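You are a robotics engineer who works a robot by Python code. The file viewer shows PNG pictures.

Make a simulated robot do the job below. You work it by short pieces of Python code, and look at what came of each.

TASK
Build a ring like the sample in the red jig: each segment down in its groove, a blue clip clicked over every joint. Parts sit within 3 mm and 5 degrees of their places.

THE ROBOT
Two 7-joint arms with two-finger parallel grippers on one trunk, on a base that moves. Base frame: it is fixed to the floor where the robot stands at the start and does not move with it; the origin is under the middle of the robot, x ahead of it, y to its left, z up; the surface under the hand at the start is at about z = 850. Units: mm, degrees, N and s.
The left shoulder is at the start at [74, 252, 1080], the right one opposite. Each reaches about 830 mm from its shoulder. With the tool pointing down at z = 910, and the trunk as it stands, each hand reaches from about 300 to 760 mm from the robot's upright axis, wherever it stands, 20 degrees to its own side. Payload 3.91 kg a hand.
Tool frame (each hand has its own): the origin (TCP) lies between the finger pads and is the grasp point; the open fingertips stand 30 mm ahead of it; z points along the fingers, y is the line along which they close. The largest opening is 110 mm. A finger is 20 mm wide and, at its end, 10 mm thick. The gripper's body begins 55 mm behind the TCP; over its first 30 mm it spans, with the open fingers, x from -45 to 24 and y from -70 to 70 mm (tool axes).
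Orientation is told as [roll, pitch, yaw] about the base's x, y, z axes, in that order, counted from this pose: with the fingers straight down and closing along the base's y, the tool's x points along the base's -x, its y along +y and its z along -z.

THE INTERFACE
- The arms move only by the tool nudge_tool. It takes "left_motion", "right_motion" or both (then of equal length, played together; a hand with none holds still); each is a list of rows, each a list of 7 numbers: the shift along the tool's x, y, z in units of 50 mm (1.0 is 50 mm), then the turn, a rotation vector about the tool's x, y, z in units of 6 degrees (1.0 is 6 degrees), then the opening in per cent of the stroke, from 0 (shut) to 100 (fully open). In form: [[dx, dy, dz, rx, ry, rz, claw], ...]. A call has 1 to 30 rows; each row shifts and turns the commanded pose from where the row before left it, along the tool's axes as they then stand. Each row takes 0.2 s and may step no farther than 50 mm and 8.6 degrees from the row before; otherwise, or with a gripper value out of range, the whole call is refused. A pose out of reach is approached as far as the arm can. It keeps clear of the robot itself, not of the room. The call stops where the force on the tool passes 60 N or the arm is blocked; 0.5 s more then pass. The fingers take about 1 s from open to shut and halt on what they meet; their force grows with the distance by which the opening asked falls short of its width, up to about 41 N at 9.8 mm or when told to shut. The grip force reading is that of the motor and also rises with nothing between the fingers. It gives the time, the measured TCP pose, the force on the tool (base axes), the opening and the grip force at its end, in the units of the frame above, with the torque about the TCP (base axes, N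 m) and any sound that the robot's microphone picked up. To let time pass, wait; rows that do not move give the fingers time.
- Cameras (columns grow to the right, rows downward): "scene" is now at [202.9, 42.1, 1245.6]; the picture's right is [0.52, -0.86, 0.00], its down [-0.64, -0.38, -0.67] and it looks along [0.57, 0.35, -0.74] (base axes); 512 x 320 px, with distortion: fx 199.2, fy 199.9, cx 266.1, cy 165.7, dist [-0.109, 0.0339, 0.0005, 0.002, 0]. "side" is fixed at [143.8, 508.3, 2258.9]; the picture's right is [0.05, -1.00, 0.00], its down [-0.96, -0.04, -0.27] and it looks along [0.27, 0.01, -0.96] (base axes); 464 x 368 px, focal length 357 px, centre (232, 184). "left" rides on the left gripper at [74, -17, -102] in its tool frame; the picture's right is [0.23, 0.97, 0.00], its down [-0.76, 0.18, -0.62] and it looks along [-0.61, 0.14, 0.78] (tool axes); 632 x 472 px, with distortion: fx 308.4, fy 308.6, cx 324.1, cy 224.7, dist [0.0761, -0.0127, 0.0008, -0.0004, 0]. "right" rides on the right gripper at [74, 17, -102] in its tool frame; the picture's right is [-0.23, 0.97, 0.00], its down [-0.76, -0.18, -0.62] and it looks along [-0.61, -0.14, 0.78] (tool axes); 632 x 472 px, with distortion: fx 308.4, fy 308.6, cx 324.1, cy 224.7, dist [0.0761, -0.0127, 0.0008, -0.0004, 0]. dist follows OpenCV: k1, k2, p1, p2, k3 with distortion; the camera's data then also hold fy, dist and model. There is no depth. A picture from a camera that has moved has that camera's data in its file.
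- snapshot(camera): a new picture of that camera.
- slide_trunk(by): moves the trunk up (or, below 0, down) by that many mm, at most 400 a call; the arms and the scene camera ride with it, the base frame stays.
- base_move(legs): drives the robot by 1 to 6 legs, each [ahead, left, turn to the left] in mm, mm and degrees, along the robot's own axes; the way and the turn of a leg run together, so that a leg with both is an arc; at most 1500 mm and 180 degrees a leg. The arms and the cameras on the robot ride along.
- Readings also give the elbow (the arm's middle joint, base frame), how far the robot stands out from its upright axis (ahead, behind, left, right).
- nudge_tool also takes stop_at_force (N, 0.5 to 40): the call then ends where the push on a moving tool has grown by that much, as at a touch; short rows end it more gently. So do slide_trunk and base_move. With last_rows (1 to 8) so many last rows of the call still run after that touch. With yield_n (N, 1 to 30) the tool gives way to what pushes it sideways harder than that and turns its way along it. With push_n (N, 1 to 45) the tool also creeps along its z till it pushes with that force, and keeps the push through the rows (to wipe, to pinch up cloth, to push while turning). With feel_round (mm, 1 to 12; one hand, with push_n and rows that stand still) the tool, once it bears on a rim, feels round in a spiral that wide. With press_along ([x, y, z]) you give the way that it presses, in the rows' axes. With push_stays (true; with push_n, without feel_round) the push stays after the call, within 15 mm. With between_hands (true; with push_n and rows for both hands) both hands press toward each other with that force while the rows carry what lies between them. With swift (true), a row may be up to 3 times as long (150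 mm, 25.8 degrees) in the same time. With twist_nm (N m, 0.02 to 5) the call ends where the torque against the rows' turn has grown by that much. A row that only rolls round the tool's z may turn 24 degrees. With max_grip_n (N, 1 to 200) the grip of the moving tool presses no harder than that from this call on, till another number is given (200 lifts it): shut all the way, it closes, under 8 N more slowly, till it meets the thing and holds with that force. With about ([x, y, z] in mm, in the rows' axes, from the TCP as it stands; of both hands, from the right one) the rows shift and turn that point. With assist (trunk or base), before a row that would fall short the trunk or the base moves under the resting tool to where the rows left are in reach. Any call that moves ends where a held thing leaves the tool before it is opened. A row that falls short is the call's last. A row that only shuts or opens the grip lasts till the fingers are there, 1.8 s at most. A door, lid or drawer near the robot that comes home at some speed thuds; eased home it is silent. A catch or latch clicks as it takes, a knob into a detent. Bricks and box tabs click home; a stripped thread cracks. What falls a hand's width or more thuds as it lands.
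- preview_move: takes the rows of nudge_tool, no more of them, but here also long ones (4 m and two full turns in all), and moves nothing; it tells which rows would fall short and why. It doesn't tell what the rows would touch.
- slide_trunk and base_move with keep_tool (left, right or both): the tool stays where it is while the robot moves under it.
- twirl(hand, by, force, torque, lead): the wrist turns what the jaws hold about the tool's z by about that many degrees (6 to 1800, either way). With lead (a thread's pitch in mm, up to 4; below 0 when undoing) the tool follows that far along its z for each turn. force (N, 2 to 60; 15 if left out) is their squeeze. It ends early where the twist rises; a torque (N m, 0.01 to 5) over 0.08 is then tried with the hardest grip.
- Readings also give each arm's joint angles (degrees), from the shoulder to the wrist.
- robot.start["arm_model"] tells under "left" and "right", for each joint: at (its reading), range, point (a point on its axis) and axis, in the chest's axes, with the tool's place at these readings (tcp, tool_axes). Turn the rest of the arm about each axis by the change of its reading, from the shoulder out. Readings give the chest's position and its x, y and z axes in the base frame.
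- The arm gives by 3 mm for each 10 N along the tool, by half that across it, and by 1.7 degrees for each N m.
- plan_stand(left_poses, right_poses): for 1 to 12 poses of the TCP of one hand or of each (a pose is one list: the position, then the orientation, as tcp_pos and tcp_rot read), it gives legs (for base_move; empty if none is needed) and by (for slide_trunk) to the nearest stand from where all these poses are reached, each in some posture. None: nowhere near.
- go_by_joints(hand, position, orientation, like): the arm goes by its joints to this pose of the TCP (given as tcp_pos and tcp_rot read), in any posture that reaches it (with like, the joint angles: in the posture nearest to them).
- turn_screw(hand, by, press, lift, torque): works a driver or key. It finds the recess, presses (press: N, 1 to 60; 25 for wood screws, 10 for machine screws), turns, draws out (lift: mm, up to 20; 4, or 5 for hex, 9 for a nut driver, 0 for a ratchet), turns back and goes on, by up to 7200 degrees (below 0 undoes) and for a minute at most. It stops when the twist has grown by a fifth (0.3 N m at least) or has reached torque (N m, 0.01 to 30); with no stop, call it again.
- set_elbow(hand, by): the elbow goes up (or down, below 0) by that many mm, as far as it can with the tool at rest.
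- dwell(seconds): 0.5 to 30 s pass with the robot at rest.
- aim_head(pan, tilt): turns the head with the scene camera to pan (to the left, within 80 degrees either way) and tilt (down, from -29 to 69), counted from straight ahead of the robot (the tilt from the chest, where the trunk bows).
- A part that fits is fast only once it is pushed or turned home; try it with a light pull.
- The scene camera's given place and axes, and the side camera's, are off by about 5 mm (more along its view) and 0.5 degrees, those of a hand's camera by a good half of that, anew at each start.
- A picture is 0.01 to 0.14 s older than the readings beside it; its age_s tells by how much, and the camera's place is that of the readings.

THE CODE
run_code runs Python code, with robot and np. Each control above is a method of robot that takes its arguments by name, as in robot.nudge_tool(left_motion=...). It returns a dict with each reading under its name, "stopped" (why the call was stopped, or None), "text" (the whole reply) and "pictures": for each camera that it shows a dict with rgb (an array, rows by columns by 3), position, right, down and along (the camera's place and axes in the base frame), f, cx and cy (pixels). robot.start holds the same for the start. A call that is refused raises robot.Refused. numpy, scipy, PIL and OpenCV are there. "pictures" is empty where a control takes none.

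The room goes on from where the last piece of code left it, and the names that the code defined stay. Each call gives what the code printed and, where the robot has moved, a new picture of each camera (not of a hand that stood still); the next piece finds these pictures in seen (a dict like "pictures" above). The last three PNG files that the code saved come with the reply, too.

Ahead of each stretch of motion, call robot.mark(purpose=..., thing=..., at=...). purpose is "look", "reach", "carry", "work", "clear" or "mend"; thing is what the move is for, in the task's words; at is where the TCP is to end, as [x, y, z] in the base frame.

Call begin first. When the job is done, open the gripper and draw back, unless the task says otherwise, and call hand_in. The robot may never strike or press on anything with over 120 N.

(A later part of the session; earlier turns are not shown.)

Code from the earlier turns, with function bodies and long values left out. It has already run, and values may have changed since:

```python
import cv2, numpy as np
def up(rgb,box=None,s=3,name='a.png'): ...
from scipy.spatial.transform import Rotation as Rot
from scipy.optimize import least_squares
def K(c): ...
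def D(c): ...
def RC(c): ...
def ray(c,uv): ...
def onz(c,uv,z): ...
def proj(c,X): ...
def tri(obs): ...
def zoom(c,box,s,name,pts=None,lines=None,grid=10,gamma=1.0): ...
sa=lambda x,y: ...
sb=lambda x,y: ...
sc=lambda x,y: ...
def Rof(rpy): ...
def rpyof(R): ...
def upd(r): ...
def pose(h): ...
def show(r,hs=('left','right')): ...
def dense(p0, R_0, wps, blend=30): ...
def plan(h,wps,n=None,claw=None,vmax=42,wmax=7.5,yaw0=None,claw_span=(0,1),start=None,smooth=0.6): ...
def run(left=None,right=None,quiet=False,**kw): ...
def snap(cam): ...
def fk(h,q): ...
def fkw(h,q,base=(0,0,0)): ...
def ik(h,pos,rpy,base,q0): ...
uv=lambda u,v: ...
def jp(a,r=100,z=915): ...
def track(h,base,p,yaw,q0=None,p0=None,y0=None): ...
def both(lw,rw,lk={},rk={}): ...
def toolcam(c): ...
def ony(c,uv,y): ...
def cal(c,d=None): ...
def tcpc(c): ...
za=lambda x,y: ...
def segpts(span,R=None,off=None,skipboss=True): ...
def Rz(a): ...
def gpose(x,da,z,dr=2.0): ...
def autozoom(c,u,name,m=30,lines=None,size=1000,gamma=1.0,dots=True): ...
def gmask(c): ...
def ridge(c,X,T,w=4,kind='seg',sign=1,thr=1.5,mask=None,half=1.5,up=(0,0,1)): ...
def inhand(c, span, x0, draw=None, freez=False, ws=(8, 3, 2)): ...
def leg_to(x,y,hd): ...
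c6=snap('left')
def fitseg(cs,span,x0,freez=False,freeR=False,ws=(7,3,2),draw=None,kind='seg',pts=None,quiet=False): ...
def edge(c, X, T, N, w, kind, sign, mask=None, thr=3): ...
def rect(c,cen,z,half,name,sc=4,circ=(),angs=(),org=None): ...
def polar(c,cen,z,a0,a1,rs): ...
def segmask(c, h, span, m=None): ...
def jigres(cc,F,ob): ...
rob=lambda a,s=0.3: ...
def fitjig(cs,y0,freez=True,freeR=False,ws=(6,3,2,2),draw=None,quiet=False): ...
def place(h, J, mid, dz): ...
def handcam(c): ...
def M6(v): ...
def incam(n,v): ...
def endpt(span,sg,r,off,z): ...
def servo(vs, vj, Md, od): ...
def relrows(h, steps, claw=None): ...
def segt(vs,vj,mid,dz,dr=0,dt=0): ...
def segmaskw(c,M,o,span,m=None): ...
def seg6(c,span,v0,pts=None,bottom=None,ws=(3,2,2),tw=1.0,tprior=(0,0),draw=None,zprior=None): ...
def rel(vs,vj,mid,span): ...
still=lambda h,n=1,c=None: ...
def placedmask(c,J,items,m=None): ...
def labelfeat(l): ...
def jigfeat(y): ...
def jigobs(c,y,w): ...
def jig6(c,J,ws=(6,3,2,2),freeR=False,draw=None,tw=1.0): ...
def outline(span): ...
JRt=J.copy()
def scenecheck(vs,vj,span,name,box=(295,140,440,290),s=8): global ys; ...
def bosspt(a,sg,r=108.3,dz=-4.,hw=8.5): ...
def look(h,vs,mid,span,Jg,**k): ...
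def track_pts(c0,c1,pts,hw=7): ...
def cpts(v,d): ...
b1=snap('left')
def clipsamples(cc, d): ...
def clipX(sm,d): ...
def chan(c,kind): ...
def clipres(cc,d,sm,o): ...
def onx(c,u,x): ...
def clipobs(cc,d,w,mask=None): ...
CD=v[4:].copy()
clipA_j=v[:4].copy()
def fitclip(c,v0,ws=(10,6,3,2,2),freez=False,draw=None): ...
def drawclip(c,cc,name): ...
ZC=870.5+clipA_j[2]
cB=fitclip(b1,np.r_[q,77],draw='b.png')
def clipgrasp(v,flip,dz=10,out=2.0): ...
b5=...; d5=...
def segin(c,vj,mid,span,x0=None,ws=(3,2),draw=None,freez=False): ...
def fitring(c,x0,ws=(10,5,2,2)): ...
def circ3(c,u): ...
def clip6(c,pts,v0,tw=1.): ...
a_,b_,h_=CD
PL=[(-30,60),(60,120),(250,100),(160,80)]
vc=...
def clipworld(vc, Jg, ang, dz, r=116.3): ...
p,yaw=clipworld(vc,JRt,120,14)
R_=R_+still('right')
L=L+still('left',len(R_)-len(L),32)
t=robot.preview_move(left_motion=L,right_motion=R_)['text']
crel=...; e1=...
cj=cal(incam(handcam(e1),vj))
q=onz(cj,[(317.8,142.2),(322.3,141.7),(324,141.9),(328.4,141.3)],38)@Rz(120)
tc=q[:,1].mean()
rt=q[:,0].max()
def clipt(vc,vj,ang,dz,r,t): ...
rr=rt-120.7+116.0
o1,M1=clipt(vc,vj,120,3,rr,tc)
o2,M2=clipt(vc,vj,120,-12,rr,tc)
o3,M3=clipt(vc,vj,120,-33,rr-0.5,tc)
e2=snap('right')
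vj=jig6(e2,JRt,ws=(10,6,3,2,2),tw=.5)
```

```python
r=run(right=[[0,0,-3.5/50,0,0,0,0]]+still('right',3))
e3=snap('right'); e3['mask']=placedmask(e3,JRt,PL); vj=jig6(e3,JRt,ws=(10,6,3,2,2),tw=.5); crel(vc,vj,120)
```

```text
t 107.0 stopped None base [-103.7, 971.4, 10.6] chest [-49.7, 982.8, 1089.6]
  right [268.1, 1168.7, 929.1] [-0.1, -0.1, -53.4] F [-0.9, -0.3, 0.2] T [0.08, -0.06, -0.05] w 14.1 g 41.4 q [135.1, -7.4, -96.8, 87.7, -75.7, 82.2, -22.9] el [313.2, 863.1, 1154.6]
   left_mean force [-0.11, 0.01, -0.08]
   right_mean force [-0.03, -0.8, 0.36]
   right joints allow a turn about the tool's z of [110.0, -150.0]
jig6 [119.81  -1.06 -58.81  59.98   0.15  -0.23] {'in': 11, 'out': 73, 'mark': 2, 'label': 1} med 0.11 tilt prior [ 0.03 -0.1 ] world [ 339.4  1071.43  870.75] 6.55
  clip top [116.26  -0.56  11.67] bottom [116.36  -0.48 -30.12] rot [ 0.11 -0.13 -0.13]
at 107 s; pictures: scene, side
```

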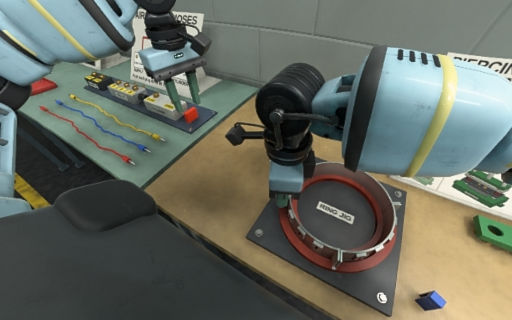

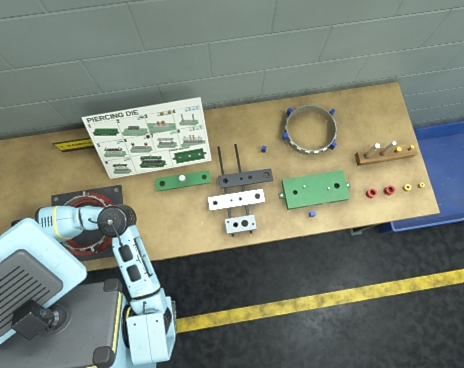

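```python
r=run(right=[[0,0,-1.4/50,0,0,0,0]]+still('right',2))
e4=snap('right'); e4['mask']=placedmask(e4,JRt,PL); vj=jig6(e4,JRt,ws=(10,6,3,2,2),tw=.5); crel(vc,vj,120)
```

```text
t 107.7 stopped None base [-103.7, 971.3, 10.6] chest [-49.7, 982.5, 1089.6]
  right [268.2, 1168.7, 929.1] [-0.2, -0.1, -53.4] F [-0.3, -4.9, -1.9] T [0.14, -0.07, -0.03] w 14.1 g 40.7 q [135.0, -7.5, -96.8, 87.6, -75.6, 82.3, -23.0] el [313.2, 863.1, 1154.6]
   left_mean force [0.13, 0.02, -0.34]
   right_mean force [-1.12, -4.2, -1.59]
   right joints allow a turn about the tool's z of [110.0, -150.0]
jig6 [119.82  -1.08 -58.91  59.97   0.23  -0.18] {'in': 11, 'out': 73, 'mark': 2, 'label': 1} med 0.1 tilt prior [ 0.1  -0.06] world [ 339.43 1071.5   870.73] 6.55
  clip top [116.32  -0.63  11.66] bottom [116.37  -0.5  -30.13] rot [ 0.18 -0.08 -0.12]
at 108 s; pictures: scene, side
```

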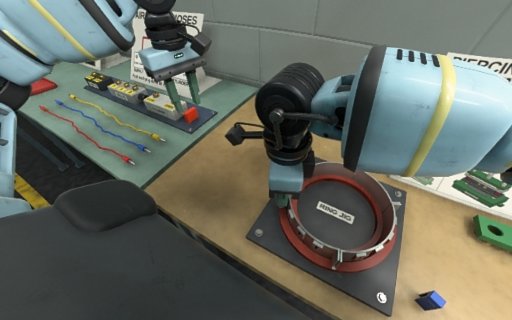

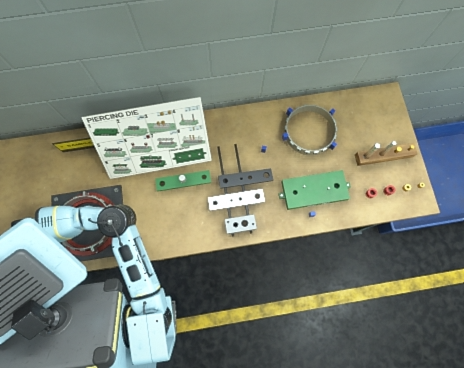

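```python
JRt[:4]=[339.4,1071.5,870.7,6.55]
robot.mark(purpose='clear',thing='blue clip',at=[268,1169,975])
r=run(right=[[0,0,0.6/50,0,0,0,28],[0,0,0,0,0,0,32],[0,0,-.3,0,0,0,32],[0,0,-.5,0,0,0,32],[0,0,-.15,0,0,0,32]],quiet=True); e5=snap('right')
cA=np.r_[JRt[:3]+Rz(6.55)@clipA_j[:3],-104.8]; g,y=clipgrasp(cA,False)
robot.mark(purpose='reach',thing='second blue clip',at=list(g))
r=run(right=plan('right',[([272,1120,992],[0,0,-60]),(g+[-2,25,85],[0,0,y+2]),(g+[0,0,36],[0,0,y])])+still('right')); f1=snap('right')
cA=fitclip(f1,cA,draw='a.png'); print(clipgrasp(cA,False),tcpc(f1)[0])
e5['mask']=placedmask(e5,JRt,PL); vj=jig6(e5,JRt,tw=.5); n=incam(handcam(e5),vj); n['maskf']=True
v=fitclip(n,np.r_[Rz(120)@[115.5,0,49],120],freez=True,draw='b.png'); print(Rz(-120)@v[:3])
```

```text
t 112.2 stopped None base [-103.7, 971.4, 10.6] chest [-48.7, 983.3, 1089.6]
  right [287.6, 863.7, 937.3] [0.0, 0.0, -104.9] F [-0.1, 0.2, -0.3] T [0.01, -0.01, 0.03] w 34.9 g 0.1 q [142.7, 47.3, -103.5, 133.9, -77.7, 82.1, 19.1] el [280.8, 558.7, 1164.3]
   right joints allow a turn about the tool's z of [160.0, -190.0]
clip [ 288.23  869.13  889.7  -107.88] 40 0.37
(array([287.62, 867.23, 899.7 ]), np.float64(-107.88204180413267)) [288.98 862.85 937.5 ]
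jig6 [ 119.97   -1.37 -108.64   59.87    0.06   -0.02] {'in': 25, 'out': 77, 'mark': 1, 'label': 44} med 0.12 tilt prior [ 0.1  -0.04] world [ 339.35 1070.72  871.37] 6.38
clip [-57.48  98.82  45.49 119.56] 40 0.2
[114.32   0.37  45.49]
at 112 s; pictures: scene, right, side, a.png, b.png
```

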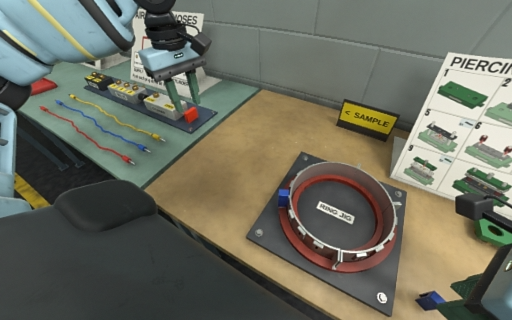

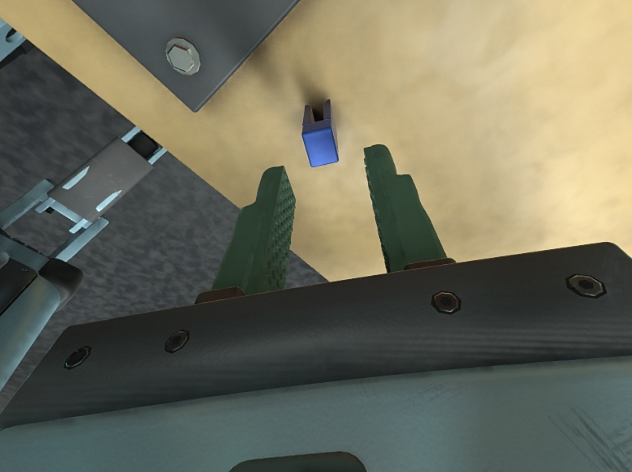

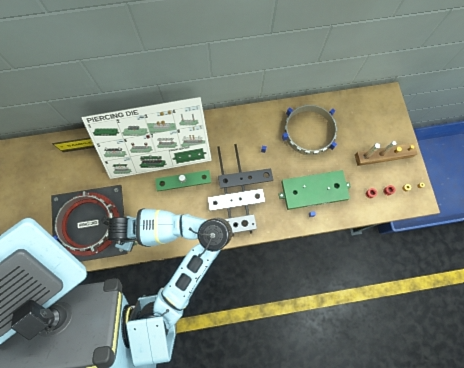

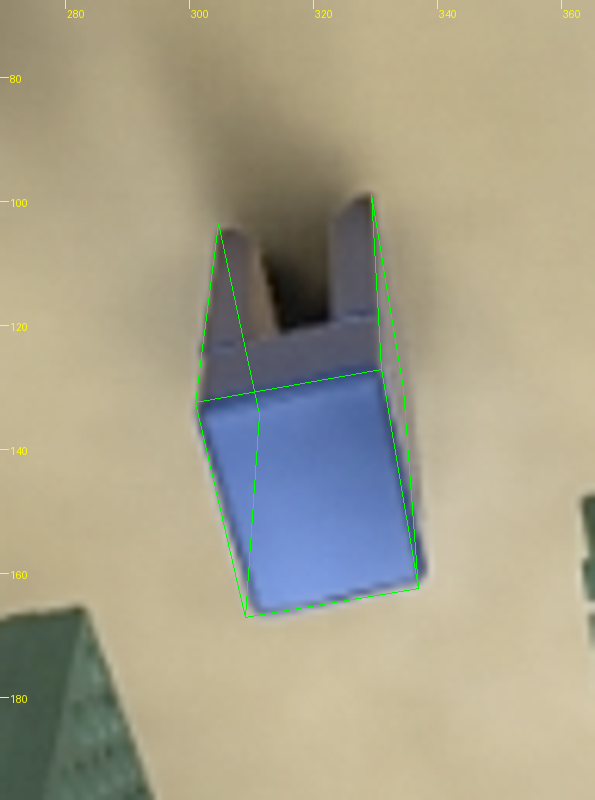

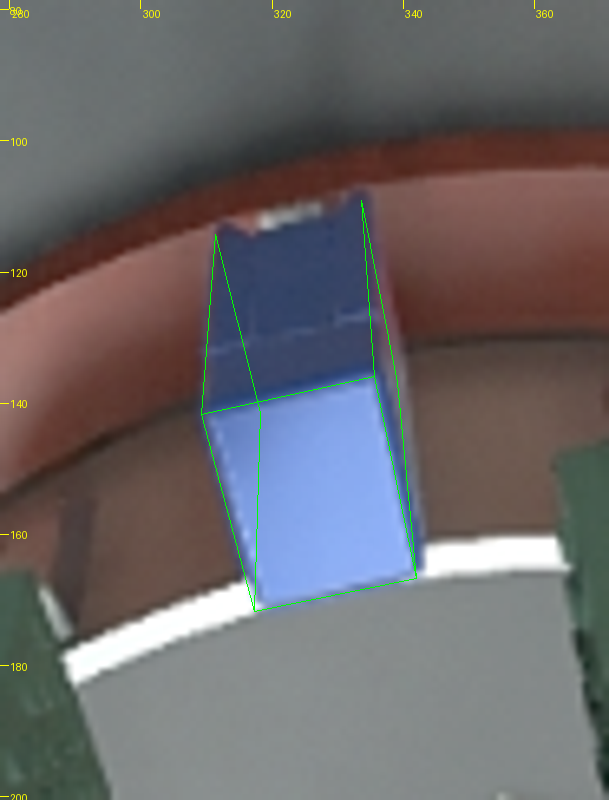

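```python
cA[3]=-105.2; g,y=clipgrasp(cA,False,out=2.3); g=g+pose('right')[0]-tcpc(f1)[0]
r=run(right=plan('right',[(g+[0,0,24],[0,0,y]),(g,[0,0,y])],vmax=18)); f2=snap('right'); f2['maskf']=False
hc=fitclip(handcam(f2),[-2.3,0,-10,0])
if abs(hc[0]+2.3)<2.5 and abs(hc[1])<3:
    r=run(right=[[0,float(hc[1]+.3)/50,0,0,0,0,22],[0,0,0,0,0,0,0]]); f3=snap('right')
    if 10<r['right_width']<16:
        vc=np.array([hc[0],-.3,-10,0,0,0]); p,yaw=clipworld(vc,JRt,300,12); print(p,yaw)
        robot.mark(purpose='carry',thing='second blue clip',at=list(p-[0,0,43])); p0=pose('right')[0]
        r=run(right=plan('right',[(p0+[3,0,80],[0,0,y+5]),(p+[-10,-10,22],[0,0,yaw-2]),(p,[0,0,yaw])],vmax=38)+still('right'))
        f4=snap('right'); f4['mask']=placedmask(f4,JRt,PL); vj=jig6(f4,JRt,ws=(10,6,3,2,2),tw=.5); crel(vc,vj,300); zoom(f4,(280,90,380,240),8,'a.png',gamma=.7,grid=5)
```

```text
t 113.4 stopped None base [-103.7, 971.4, 10.6] chest [-48.5, 983.3, 1089.6]
  right [288.5, 868.8, 898.7] [0.0, -0.2, -105.3] F [0.4, -0.4, 0.0] T [-0.01, 0.03, 0.01] w 34.9 g 0.1 q [137.9, 46.0, -106.2, 134.1, -84.3, 79.3, 21.5] el [292.5, 564.0, 1142.3]
   right joints allow a turn about the tool's z of [150.0, -190.0]
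clip [ -1.88  -1.91 -10.    -4.23] 40 0.49
t 114.0 stopped None base [-103.7, 971.4, 10.6] chest [-48.6, 983.2, 1089.6]
  right [286.9, 869.0, 899.9] [0.0, -0.1, -105.3] F [-0.3, 0.6, 1.2] T [0.02, 0.01, -0.01] w 14.0 g 41.1 q [137.8, 46.1, -106.2, 134.4, -84.4, 79.3, 21.8] el [292.5, 564.0, 1142.3]
   right joints allow a turn about the tool's z of [150.0, -190.0]
[410.02 976.74 972.49] -53.44999999999999
t 116.6 stopped None base [-103.7, 971.4, 10.6] chest [-48.6, 983.1, 1089.7]
  right [409.1, 977.3, 970.9] [0.0, 0.1, -53.3] F [-0.2, 0.1, -0.2] T [-0.02, 0.01, 0.04] w 14.0 g 41.2 q [136.7, 25.4, -96.4, 96.6, -75.9, 88.7, -46.1] el [330.5, 678.7, 1160.8]
   right joints allow a turn about the tool's z of [240.0, -120.0]
jig6 [-119.59    0.4  -100.93   59.68    0.05    0.33] {'in': 23, 'out': 16, 'mark': 0, 'label': 0} med 0.05 tilt prior [ 0.02 -0.29] world [ 338.35 1072.63  871.2 ] 6.43
  clip top [117.19   0.04  53.6 ] bottom [117.43   0.    11.81] rot [-0.05 -0.33  0.32]
at 117 s; pictures: scene, right, side, a.png
```

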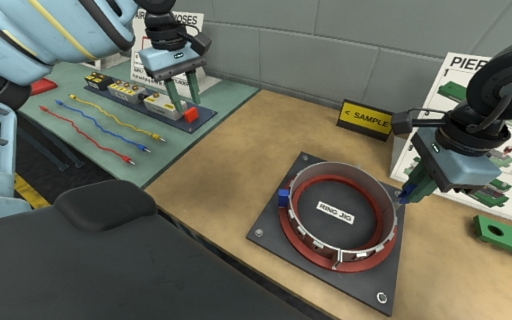

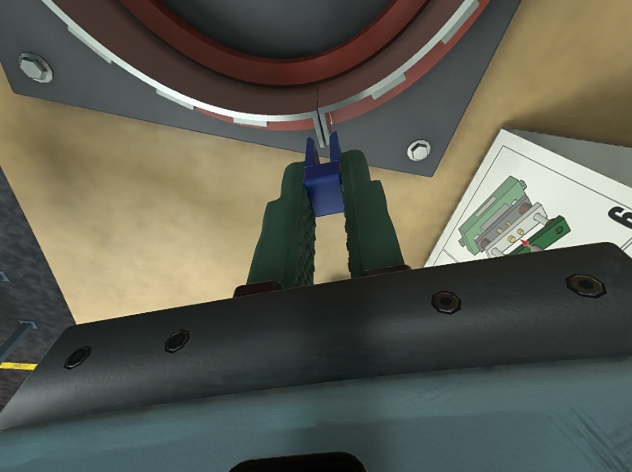

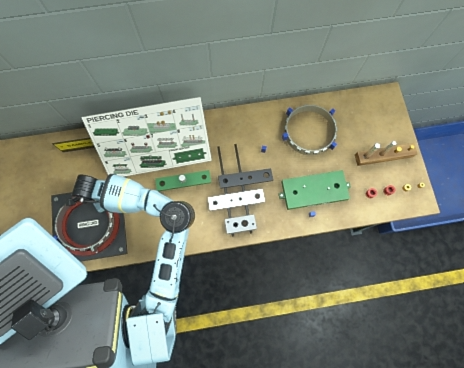

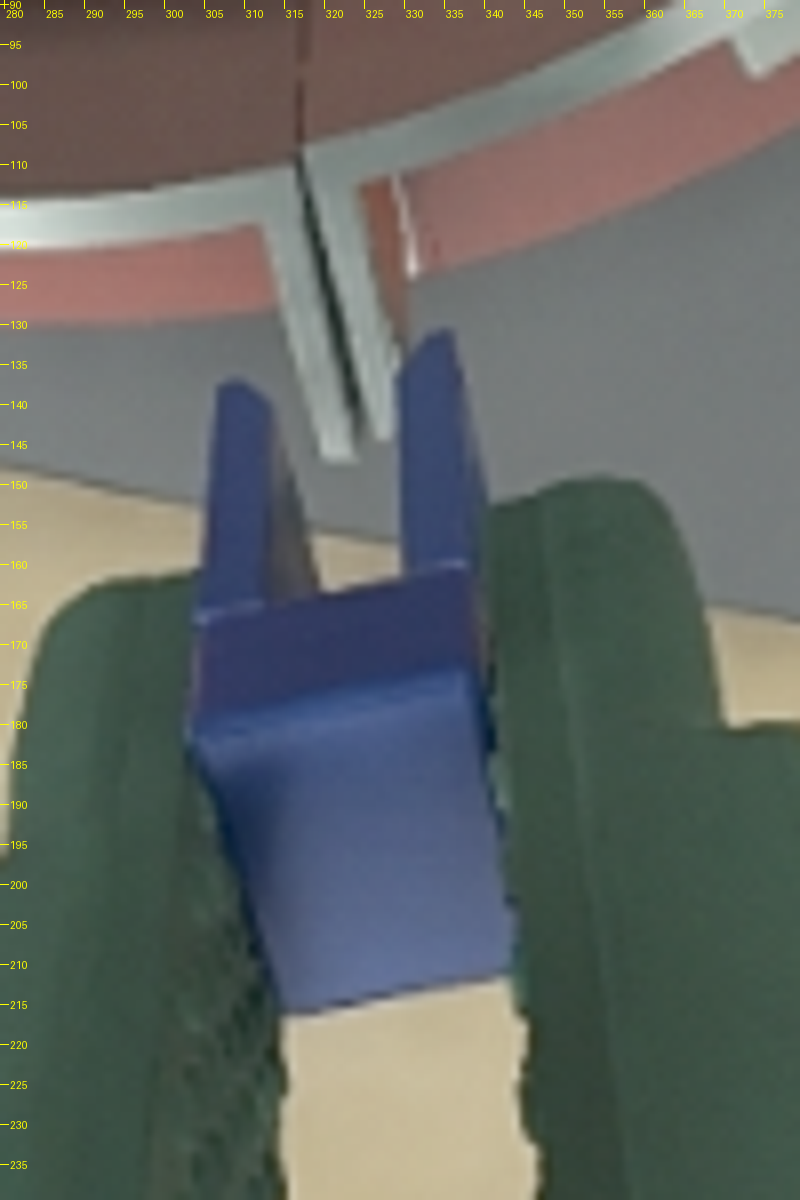

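```python
vc=clip6(f4,[((-a_,-b_,-h_),(306.6,137.2)),((-a_,b_,-h_),(336.2,130.3)),((a_,-7,0),(314.3,216.8)),((a_,7,0),(344,211)),((-a_,-7,0),(303.2,181)),((-a_,7,0),(338.5,173))],vc,tw=2)
vj=jig6(f4,JRt,tw=3); crel(vc,vj,300)
cj=cal(incam(handcam(f4),vj)); q=onz(cj,[(319.5,147.5),(324,147),(324.8,144.8),(312,117.3),(324,112.5)],38)@Rz(300); print(q)
tc=q[3:,1].mean(); rr=q[:3,0].max()-120.7+115.8; vc[3:]=[0,0.05,-0.1]
o1,M1=clipt(vc,vj,300,3,rr,tc); o2,M2=clipt(vc,vj,300,-12,rr,tc); o3,M3=clipt(vc,vj,300,-33,rr-0.4,tc); print(rr,tc,o1,o3,Rot.from_matrix(M1).as_rotvec(degrees=True))
if np.hypot(*o1[:2])<3.5:
    robot.mark(purpose='work',thing='second blue clip over the joint',at=[409,977,929])
    r=run(right=relrows('right',[(o1,M1,2),(o2,M2,3),(o3,M3,5)]),stop_at_force=12)
    f5=snap('right'); f5['mask']=placedmask(f5,JRt,PL); vj=jig6(f5,JRt,tw=3); crel(vc,vj,300); zoom(f5,(270,110,390,240),7,'a.png',gamma=.7)
```

```text
clip6 [ -1.68  -0.67 -10.35  -0.47   0.32   0.02] [ 0.1 -0.3 -0.8  0.3 -0.   0.2  2.1  0.2 -0.4 -0.7 -1.   0.4 -0.4 -0.7  0.5  0. ]
jig6 [-119.52    0.4  -102.11   59.77    0.03   -0.23] {'in': 24, 'out': 16, 'mark': 0, 'label': 0} med 0.09 tilt prior [ 0.02 -0.29] world [ 338.38 1072.58  870.02] 6.52
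  clip top [118.21  -0.54  53.29] bottom [118.03  -0.32  11.5 ] rot [ 0.29  0.25 -0.23]
[[120.59  -4.04  38.  ]
 [120.87  -1.56  38.  ]
 [119.73  -0.85  38.  ]
 [103.76  -3.92  38.  ]
 [102.81   2.65  38.  ]]
115.9661622633059 -0.6362787105680838 [-2.23 -0.09 -8.51] [ -2.49  -0.07 -44.51] [-0.02 -0.13 -0.23]
t 119.0 stopped None base [-103.7, 971.4, 10.6] chest [-49.2, 983.1, 1089.9]
  right [408.3, 980.0, 930.4] [0.0, -0.1, -53.4] F [-1.6, 0.2, 8.6] T [0.06, 0.16, -0.04] w 14.0 g 41.4 q [133.8, 25.1, -99.3, 98.1, -79.3, 84.7, -44.7] el [334.8, 679.7, 1144.8]
   right joints allow a turn about the tool's z of [240.0, -120.0]
   heard snap
jig6 [-116.82    0.36  -59.91   59.79   -0.11   -0.01] {'in': 15, 'out': 0, 'mark': 0, 'label': 0} med 0.09 tilt prior [-0.11 -0.01] world [ 338.27 1072.51  872.66] 6.55
  clip top [115.15  -0.7   11.54] bottom [115.22  -0.58 -30.24] rot [ 0.16 -0.09  0.21]
at 119 s; pictures: scene, right, side, a.png
```

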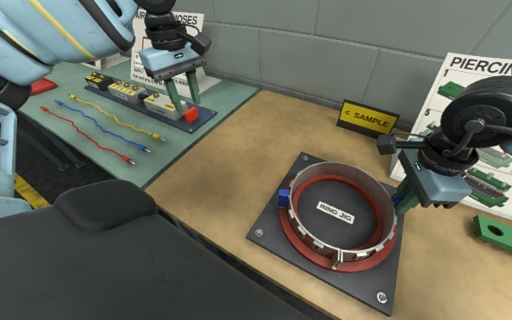

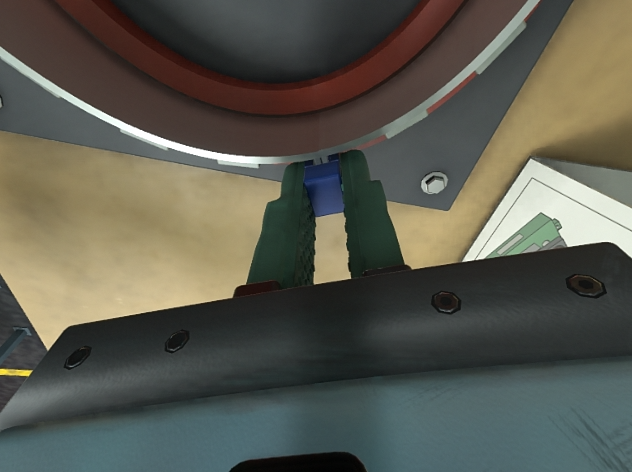

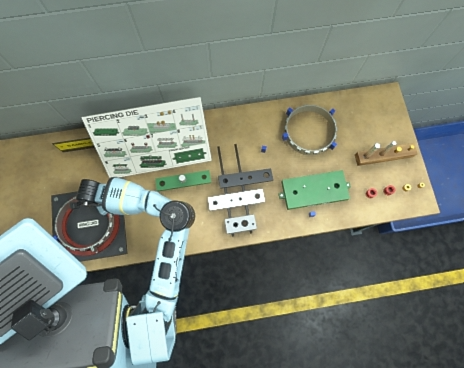

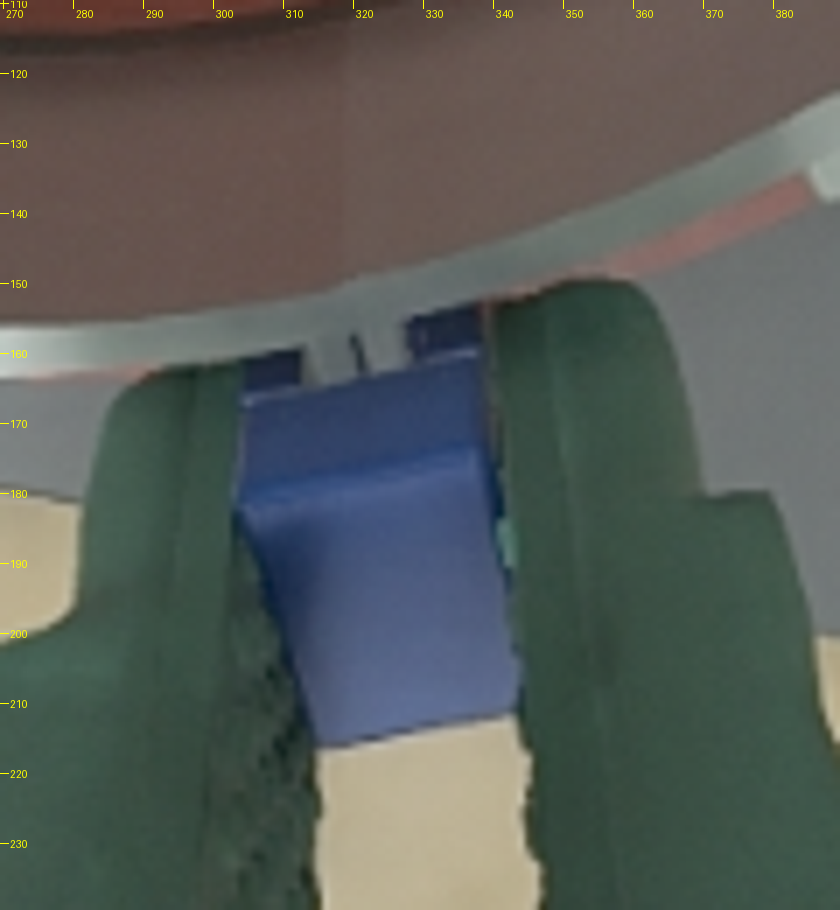

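```python
z0=pose('right')[0][2]
r=run(right=[[0,0,-4.6/50,0,0,0,0]]+still('right',2))
if r['right_tcp_pos'][2]-z0<1.5:
    robot.mark(purpose='clear',thing='second blue clip',at=[408,980,978])
    r=run(right=[[0,0,0.6/50,0,0,0,28],[0,0,0,0,0,0,32],[0,0,-.3,0,0,0,32],[0,0,-.5,0,0,0,32],[0,0,-.15,0,0,0,32]],quiet=True); f6=snap('right')
    robot.mark(purpose='reach',thing='last two blue clips',at=[409,195,900])
    r=run(right=plan('right',[([385,960,998],[0,0,-57]),([266,893,1005],[0,0,-72])]),quiet=True); s8=snap('scene')
    r=upd(robot.base_move(legs=[leg_to(60,340,0)])); show(r); g1=snap('left'); h1=snap('right')
    zoom(s8,(260,145,420,285),7,'a.png',gamma=.8)
```

```text
t 119.7 stopped None base [-103.7, 971.4, 10.6] chest [-48.5, 983.2, 1089.7]
  right [408.2, 980.1, 930.7] [0.1, -0.3, -53.2] F [0.5, -0.2, -1.1] T [0.02, 0.03, 0.01] w 14.0 g 40.7 q [133.9, 25.0, -99.2, 98.2, -79.3, 84.9, -44.5] el [337.0, 681.5, 1140.4]
   left_mean force [-0.14, 0.11, 0.0]
   right_mean force [0.0, -0.02, -0.88]
   right joints allow a turn about the tool's z of [240.0, -120.0]
straight [  44.76 -650.74] arc [ 104.83 -644.74]
t 128.9 stopped None base [49.1, 335.0, -0.5] chest [111.2, 332.5, 1089.7]
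  left [506.1, 730.5, 1034.3] [0.3, -0.2, 76.4] F [0.0, 0.0, 0.3] T [0.03, -0.03, 0.02] w 34.4 g 0.2 q [144.0, 71.1, -92.3, 107.5, 103.1, -106.4, 115.1] el [261.0, 892.7, 1132.3]
  right [404.7, 188.5, 1006.5] [-0.2, -0.2, -83.0] F [-0.6, -0.6, 0.1] T [0.01, 0.03, -0.01] w 35.4 g 0.1 q [147.2, 41.1, -93.6, 131.0, -66.1, 87.9, -8.7] el [368.1, -116.6, 1197.4]
at 129 s; pictures: scene, right, left, side, a.png
```

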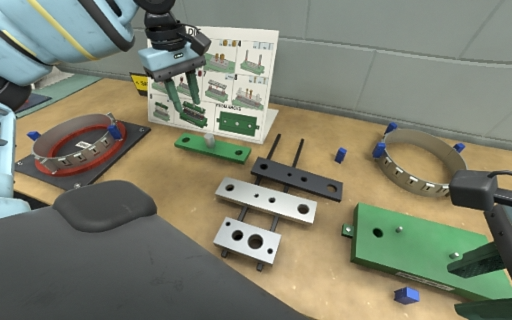

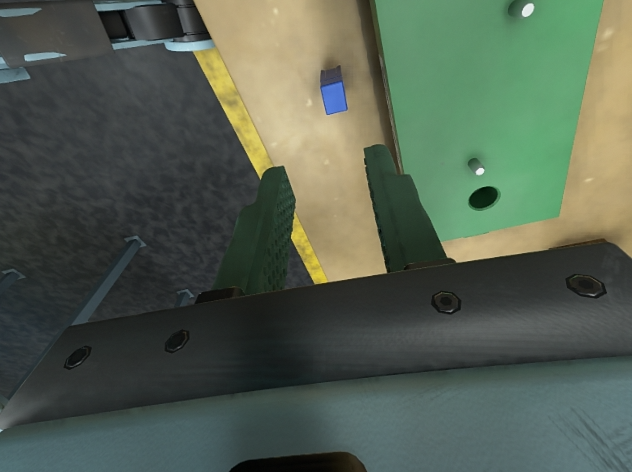

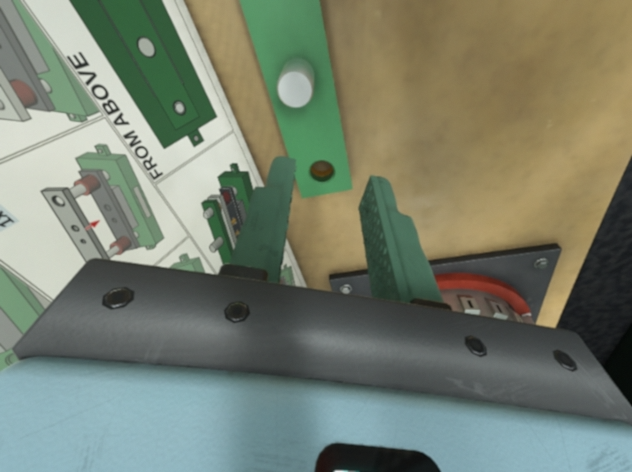

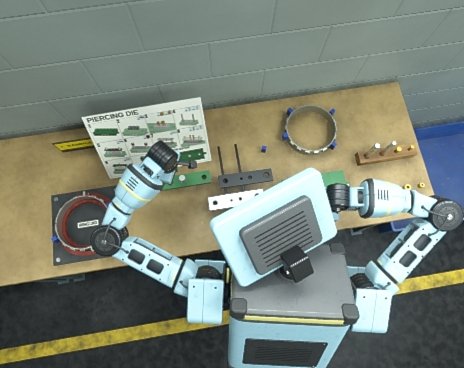

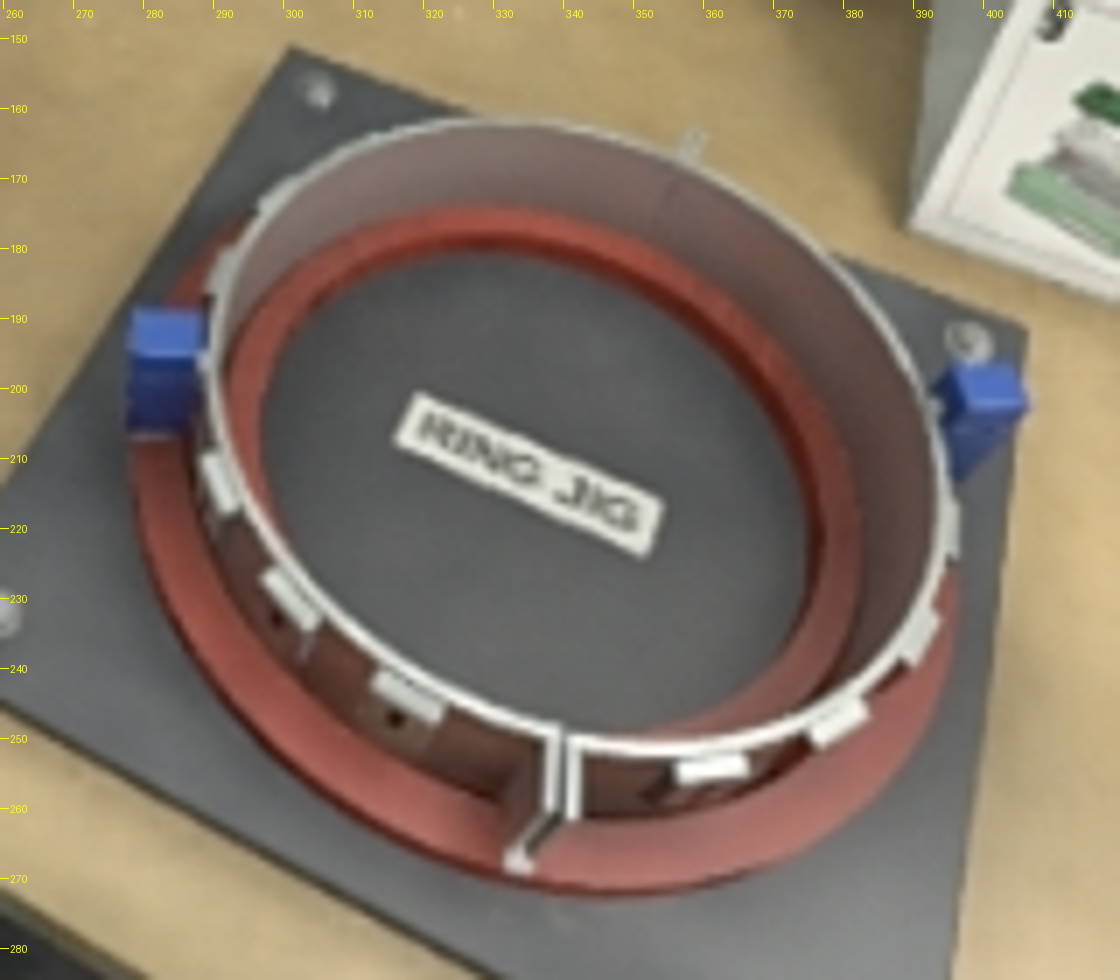

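```python
cC=fitclip(h1,np.r_[onz(cal(h1),(334,98),ZC),97]); cC[3]=97.3
e=onz(cal(h1),[(372,20),(390,150)],847.8); print('base foot',((e-cC[:3])@Rz(cC[3]))[:,:2])
gC,yC=clipgrasp(cC,True,out=2.3); cB0=cB.copy(); cB0[:2]+=cC[:2]-np.array([409,194.5]); cB0[3]=78.5; gB,yB=clipgrasp(cB0,False,out=2.3); print(gB,gC)
L,R_=both([([580,500,1020],[0,0,77]),(gB+[-8,8,85],[0,0,yB]),(gB+[0,0,38],[0,0,yB])],[(gC+[0,0,70],[0,0,yC]),(gC+[0,0,36],[0,0,yC])],dict(claw=32),dict(claw=24))
t=robot.preview_move(left_motion=L,right_motion=R_)['text']; print(len(L),t)
if 'every row' in t:
    r=run(left=L+still('left',1,32),right=R_+still('right',1,24)); g2=snap('left'); h2=snap('right')
    cB=fitclip(g2,cB0,ws=(14,10,6,3,2,2),draw='a.png'); print(clipgrasp(cB,False),tcpc(g2)[0])
    cC=fitclip(h2,cC,draw='b.png'); print(clipgrasp(cC,True),tcpc(h2)[0])
```

```text
clip [411.62 194.18 889.5   97.09] 40 0.08
base foot [[ 29.79 -34.08]
 [-66.93 -36.87]]
[678.63 391.63 899.5 ] [411.33 196.46 899.5 ]
12 every row is in reach
t 131.7 stopped None base [49.0, 335.3, -0.5] chest [110.7, 333.6, 1090.3]
  left [679.1, 391.9, 936.4] [0.0, -0.1, 78.7] F [0.2, -0.2, -0.1] T [-0.01, -0.01, 0.01] w 34.4 g 0.2 q [129.4, 9.7, -96.8, 60.2, 99.6, -89.4, 129.1] el [460.3, 611.0, 1122.5]
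  right [412.9, 198.7, 934.7] [0.0, 0.1, -82.6] F [-1.3, 0.4, 0.5] T [-0.03, 0.04, -0.06] w 26.3 g 0.1 q [139.8, 39.5, -100.2, 133.0, -78.1, 81.5, -6.5] el [385.0, -108.4, 1165.5]
   left joints allow a turn about the tool's z of [300.0, -40.0]
   right joints allow a turn about the tool's z of [190.0, -160.0]
clip [676.18 390.72 889.5   84.73] 40 0.61
(array([676.36, 392.72, 899.5 ]), np.float64(84.72915620777144)) [680.79 392.03 935.33]
clip [410.24 194.39 889.5   94.85] 40 0.31
(array([410.08, 196.39, 899.5 ]), np.float64(-85.15059805773558)) [412.45 196.56 935.86]
at 132 s; pictures: scene, right, left, side, a.png, b.png
```

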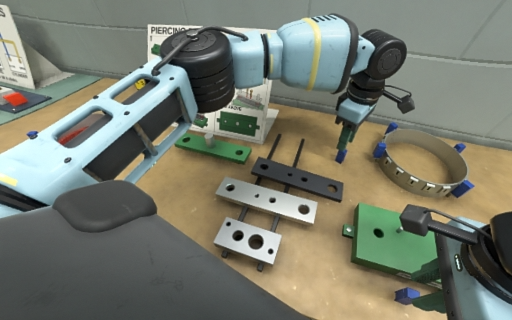

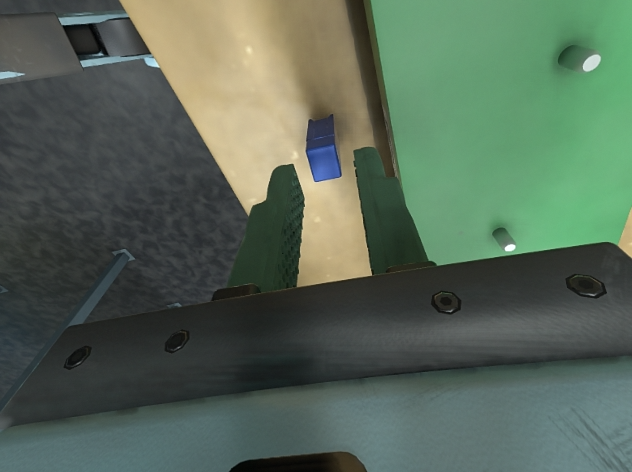

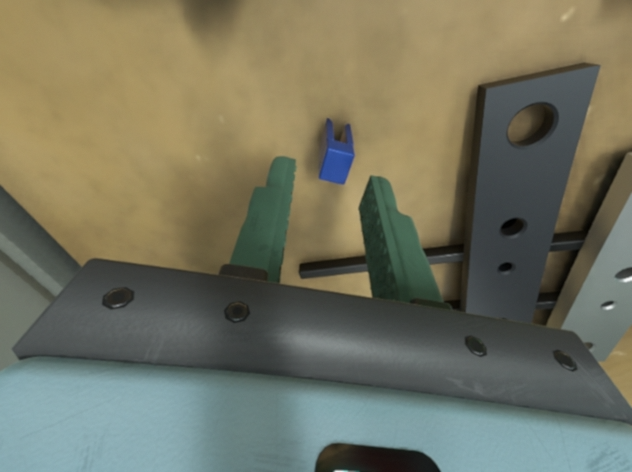

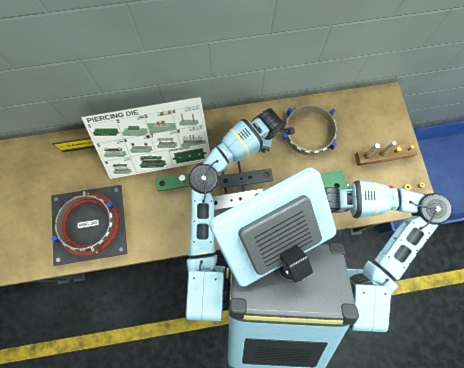

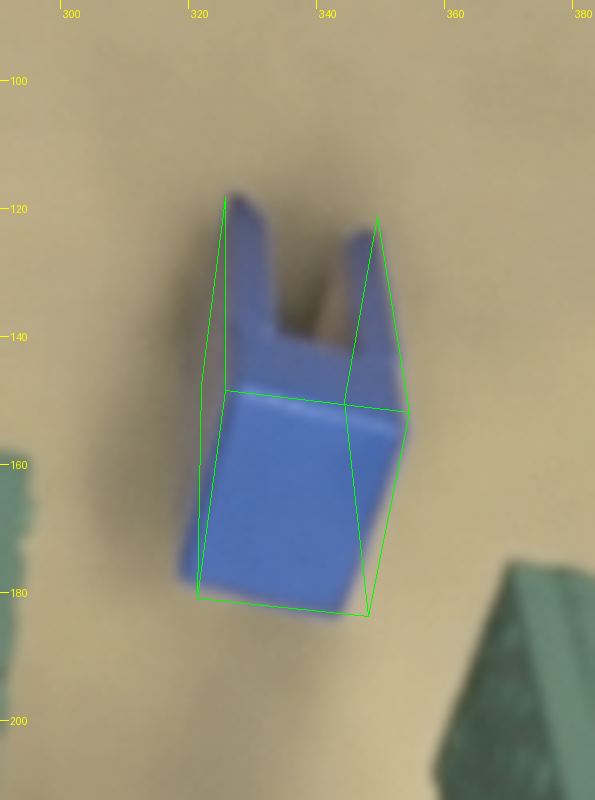

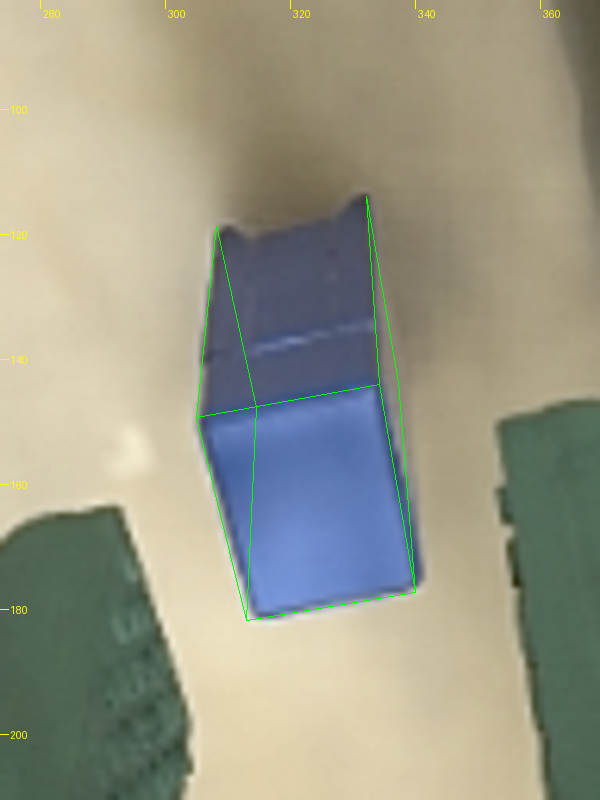

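```python
def cliptop(c,u,z=ZC):
    # corners in order: open side (two), back side (two)
    q=onz(cal(c),u,z); d=q[2]+q[3]-q[0]-q[1]; v=np.r_[q.mean(0),np.degrees(np.arctan2(d[1],d[0]))]; print('top',v); return v
cB=cliptop(g2,[(327,146.5),(355,153.5),(343.8,184.3),(317.8,178)]); cC=cliptop(h2,[(314,181.5),(341.6,176.5),(334.5,143.8),(305,149.5)])
gB,yB=clipgrasp(cB,False,out=2.3); gC,yC=clipgrasp(cC,True,out=2.3)
gB+=pose('left')[0]-tcpc(g2)[0]; gC+=pose('right')[0]-tcpc(h2)[0]; print(gB,yB,gC,yC)
L,R_=both([(gB+[0,0,25],[0,0,yB]),(gB,[0,0,yB])],[(gC+[0,0,25],[0,0,yC]),(gC,[0,0,yC])],dict(vmax=18),dict(vmax=18))
r=run(left=L,right=R_); g3=snap('left'); h3=snap('right'); g3['maskf']=h3['maskf']=False
def clipobs(cc,d,w,mask=None):
    sm=clipsamples(cc,d); X,T=clipX(sm,d); u=proj(cc,X); m=proj(cc,np.array([0,0,-d[2]/2])); N=(u-m)@RC(cc)[:2]; N/=np.linalg.norm(N,axis=1)[:,None]
    return sm,edge(cc,X,T,N,w,'bl',-1,mask,5)
hb=fitclip(handcam(g3),[-2.3,0,-10,0],ws=(6,4,2),draw='a.png'); hc=fitclip(handcam(h3),[2.3,0,-10,180],ws=(6,4,2),draw='b.png')
```

```text
top [677.   390.31 889.5   76.6 ]
top [410.65 194.49 889.5   96.87]
[675.85 392.42 900.57] 76.59622423725084 [410.83 198.92 898.34] -83.12584259510312
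t 133.0 stopped None base [49.1, 335.3, -0.5] chest [110.8, 333.4, 1090.3]
  left [677.7, 393.5, 900.8] [-0.2, -0.1, 76.5] F [0.1, 0.7, -0.6] T [-0.03, 0.03, -0.01] w 34.4 g 0.0 q [126.1, 10.4, -97.4, 61.9, 97.2, -86.6, 127.9] el [461.4, 614.8, 1107.1]
  right [407.7, 197.4, 899.4] [0.0, 0.2, -83.0] F [0.9, -0.5, -0.3] T [0.03, 0.01, 0.01] w 26.3 g 0.0 q [135.7, 39.1, -103.1, 134.5, -84.5, 79.3, -3.9] el [395.1, -107.8, 1141.7]
   left joints allow a turn about the tool's z of [300.0, -40.0]
   right joints allow a turn about the tool's z of [180.0, -170.0]
clip [ -3.    2.4 -10.    7.8] 40 0.55
clip [  1.75   1.93 -10.   177.8 ] 40 0.3
at 133 s; pictures: scene, right, left, side, a.png, b.png
```

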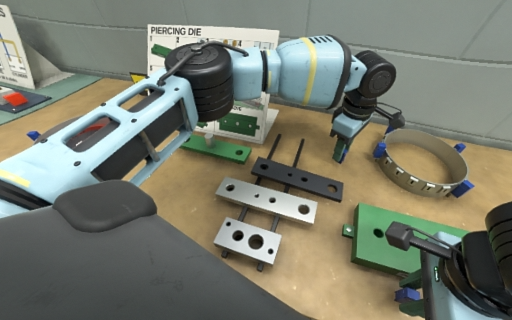

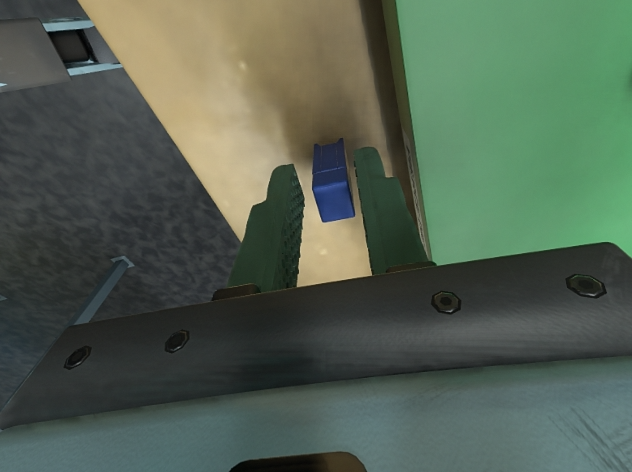

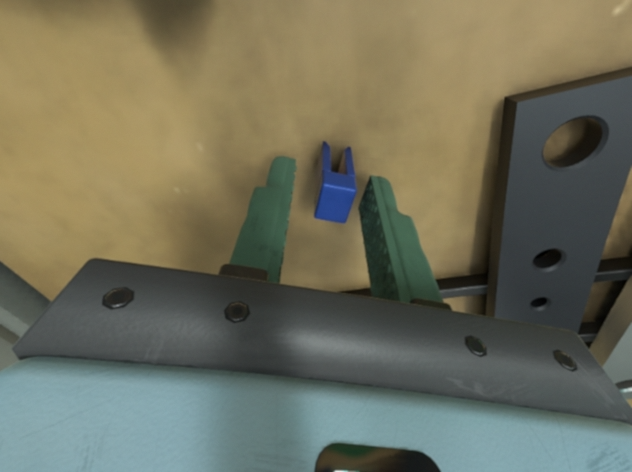

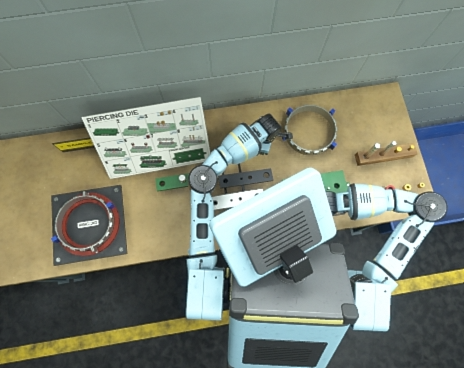

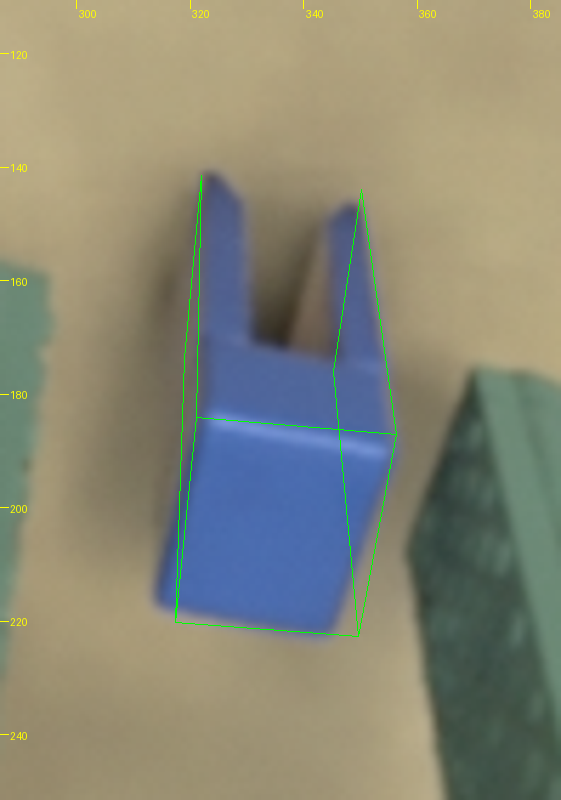

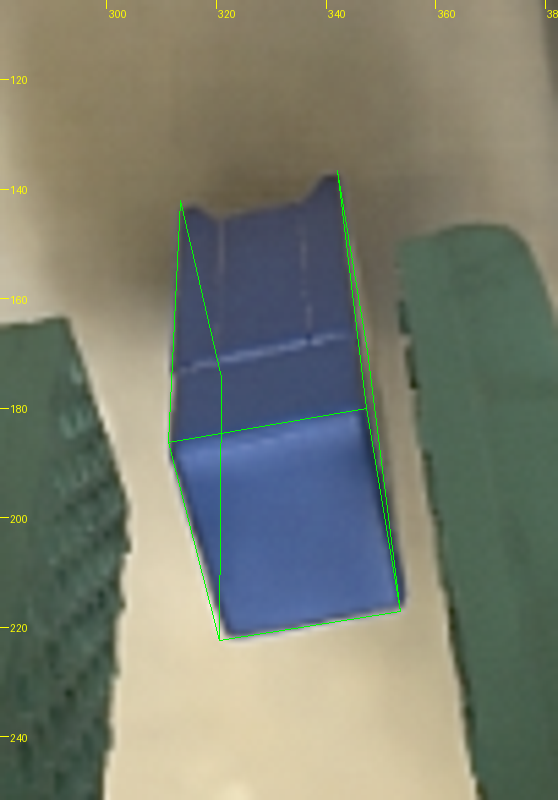

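```python
r=run(left=[[0,1.8/50,0,0,0,0,24],[0,0,0,0,0,0,0]],right=[[-0.8/50,2.2/50,0,0,0,0,22],[0,0,0,0,0,0,0]])
if 10<r['left_width']<16 and 10<r['right_width']<16:
    robot.mark(purpose='carry',thing='last two blue clips',at=[454,1090,930])
    pl,pr=pose('left')[0],pose('right')[0]
    L,R_=both([(pl+[-3,0,85],[0,0,72]),([565,352,1015],[0,0,-5])],[(pr+[0,-2,85],[0,0,-78]),([417,40,1010],[0,0,14.5])],dict(wmax=8.2),dict(wmax=8.2))
    t=robot.preview_move(left_motion=L,right_motion=R_)['text']; print(len(L),t)
    if 'every row' in t:
        r=run(left=L,right=R_)
        if r['stopped'] is None:
            r=upd(robot.base_move(legs=[leg_to(-110,975,11.5)])); show(r); g4=snap('left'); h4=snap('right')
            zoom(g4,(295,130,365,235),10,'a.png',gamma=.7,grid=5); zoom(h4,(295,130,365,235),10,'b.png',gamma=.7,grid=5)
```

```text
t 133.6 stopped None base [49.1, 335.3, -0.5] chest [110.9, 333.3, 1090.3]
  left [675.6, 392.9, 901.4] [-0.2, -0.1, 76.5] F [-0.3, -0.8, 0.3] T [0.02, 0.01, 0.01] w 14.2 g 40.9 q [126.2, 11.0, -97.3, 63.1, 97.2, -86.6, 128.5] el [462.0, 619.3, 1104.7]
  right [411.0, 196.7, 899.2] [0.1, -0.1, -83.1] F [0.0, -0.3, 0.4] T [-0.02, 0.02, 0.02] w 14.2 g 40.8 q [135.7, 38.9, -103.2, 133.9, -84.6, 79.5, -4.2] el [396.6, -106.3, 1144.1]
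   left joints allow a turn about the tool's z of [300.0, -40.0]
   right joints allow a turn about the tool's z of [180.0, -160.0]
15 every row is in reach
t 137.1 stopped None base [49.1, 335.3, -0.5] chest [110.8, 333.9, 1092.1]
  left [564.0, 352.7, 1013.7] [0.0, 0.3, -5.0] F [0.0, 0.1, -1.5] T [0.04, 0.0, -0.04] w 14.2 g 40.7 q [134.0, 14.1, -86.1, 86.3, 102.4, -97.8, 69.0] el [452.7, 633.9, 1157.1]
  right [416.4, 39.7, 1012.2] [-0.1, 0.1, 14.3] F [0.0, 0.6, -0.9] T [-0.05, 0.03, 0.01] w 14.2 g 41.2 q [139.3, 68.6, -85.0, 131.7, -70.1, 101.8, -129.2] el [264.8, -218.8, 1126.5]
   left joints allow a turn about the tool's z of [240.0, -120.0]
   right joints allow a turn about the tool's z of [300.0, -40.0]
straight [-164.68  638.29] arc [-97.23 653.2 ]
t 143.2 stopped None base [-102.2, 960.6, 11.2] chest [-45.5, 970.7, 1090.7]
  left [393.3, 1078.9, 1014.7] [0.0, 0.4, 6.7] F [0.7, -0.8, -0.6] T [0.04, 0.03, -0.01] w 14.2 g 41.5 q [133.9, 14.1, -86.1, 86.3, 102.4, -97.8, 69.1] el [223.7, 1337.6, 1153.8]
  right [313.0, 745.0, 1011.0] [-0.1, 0.2, 25.8] F [1.0, -0.3, 0.5] T [0.01, 0.01, 0.0] w 14.2 g 41.2 q [139.2, 68.6, -85.0, 131.7, -70.2, 101.8, -129.2] el [213.5, 461.0, 1132.0]
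at 143 s; pictures: scene, right, left, side, a.png, b.png
```

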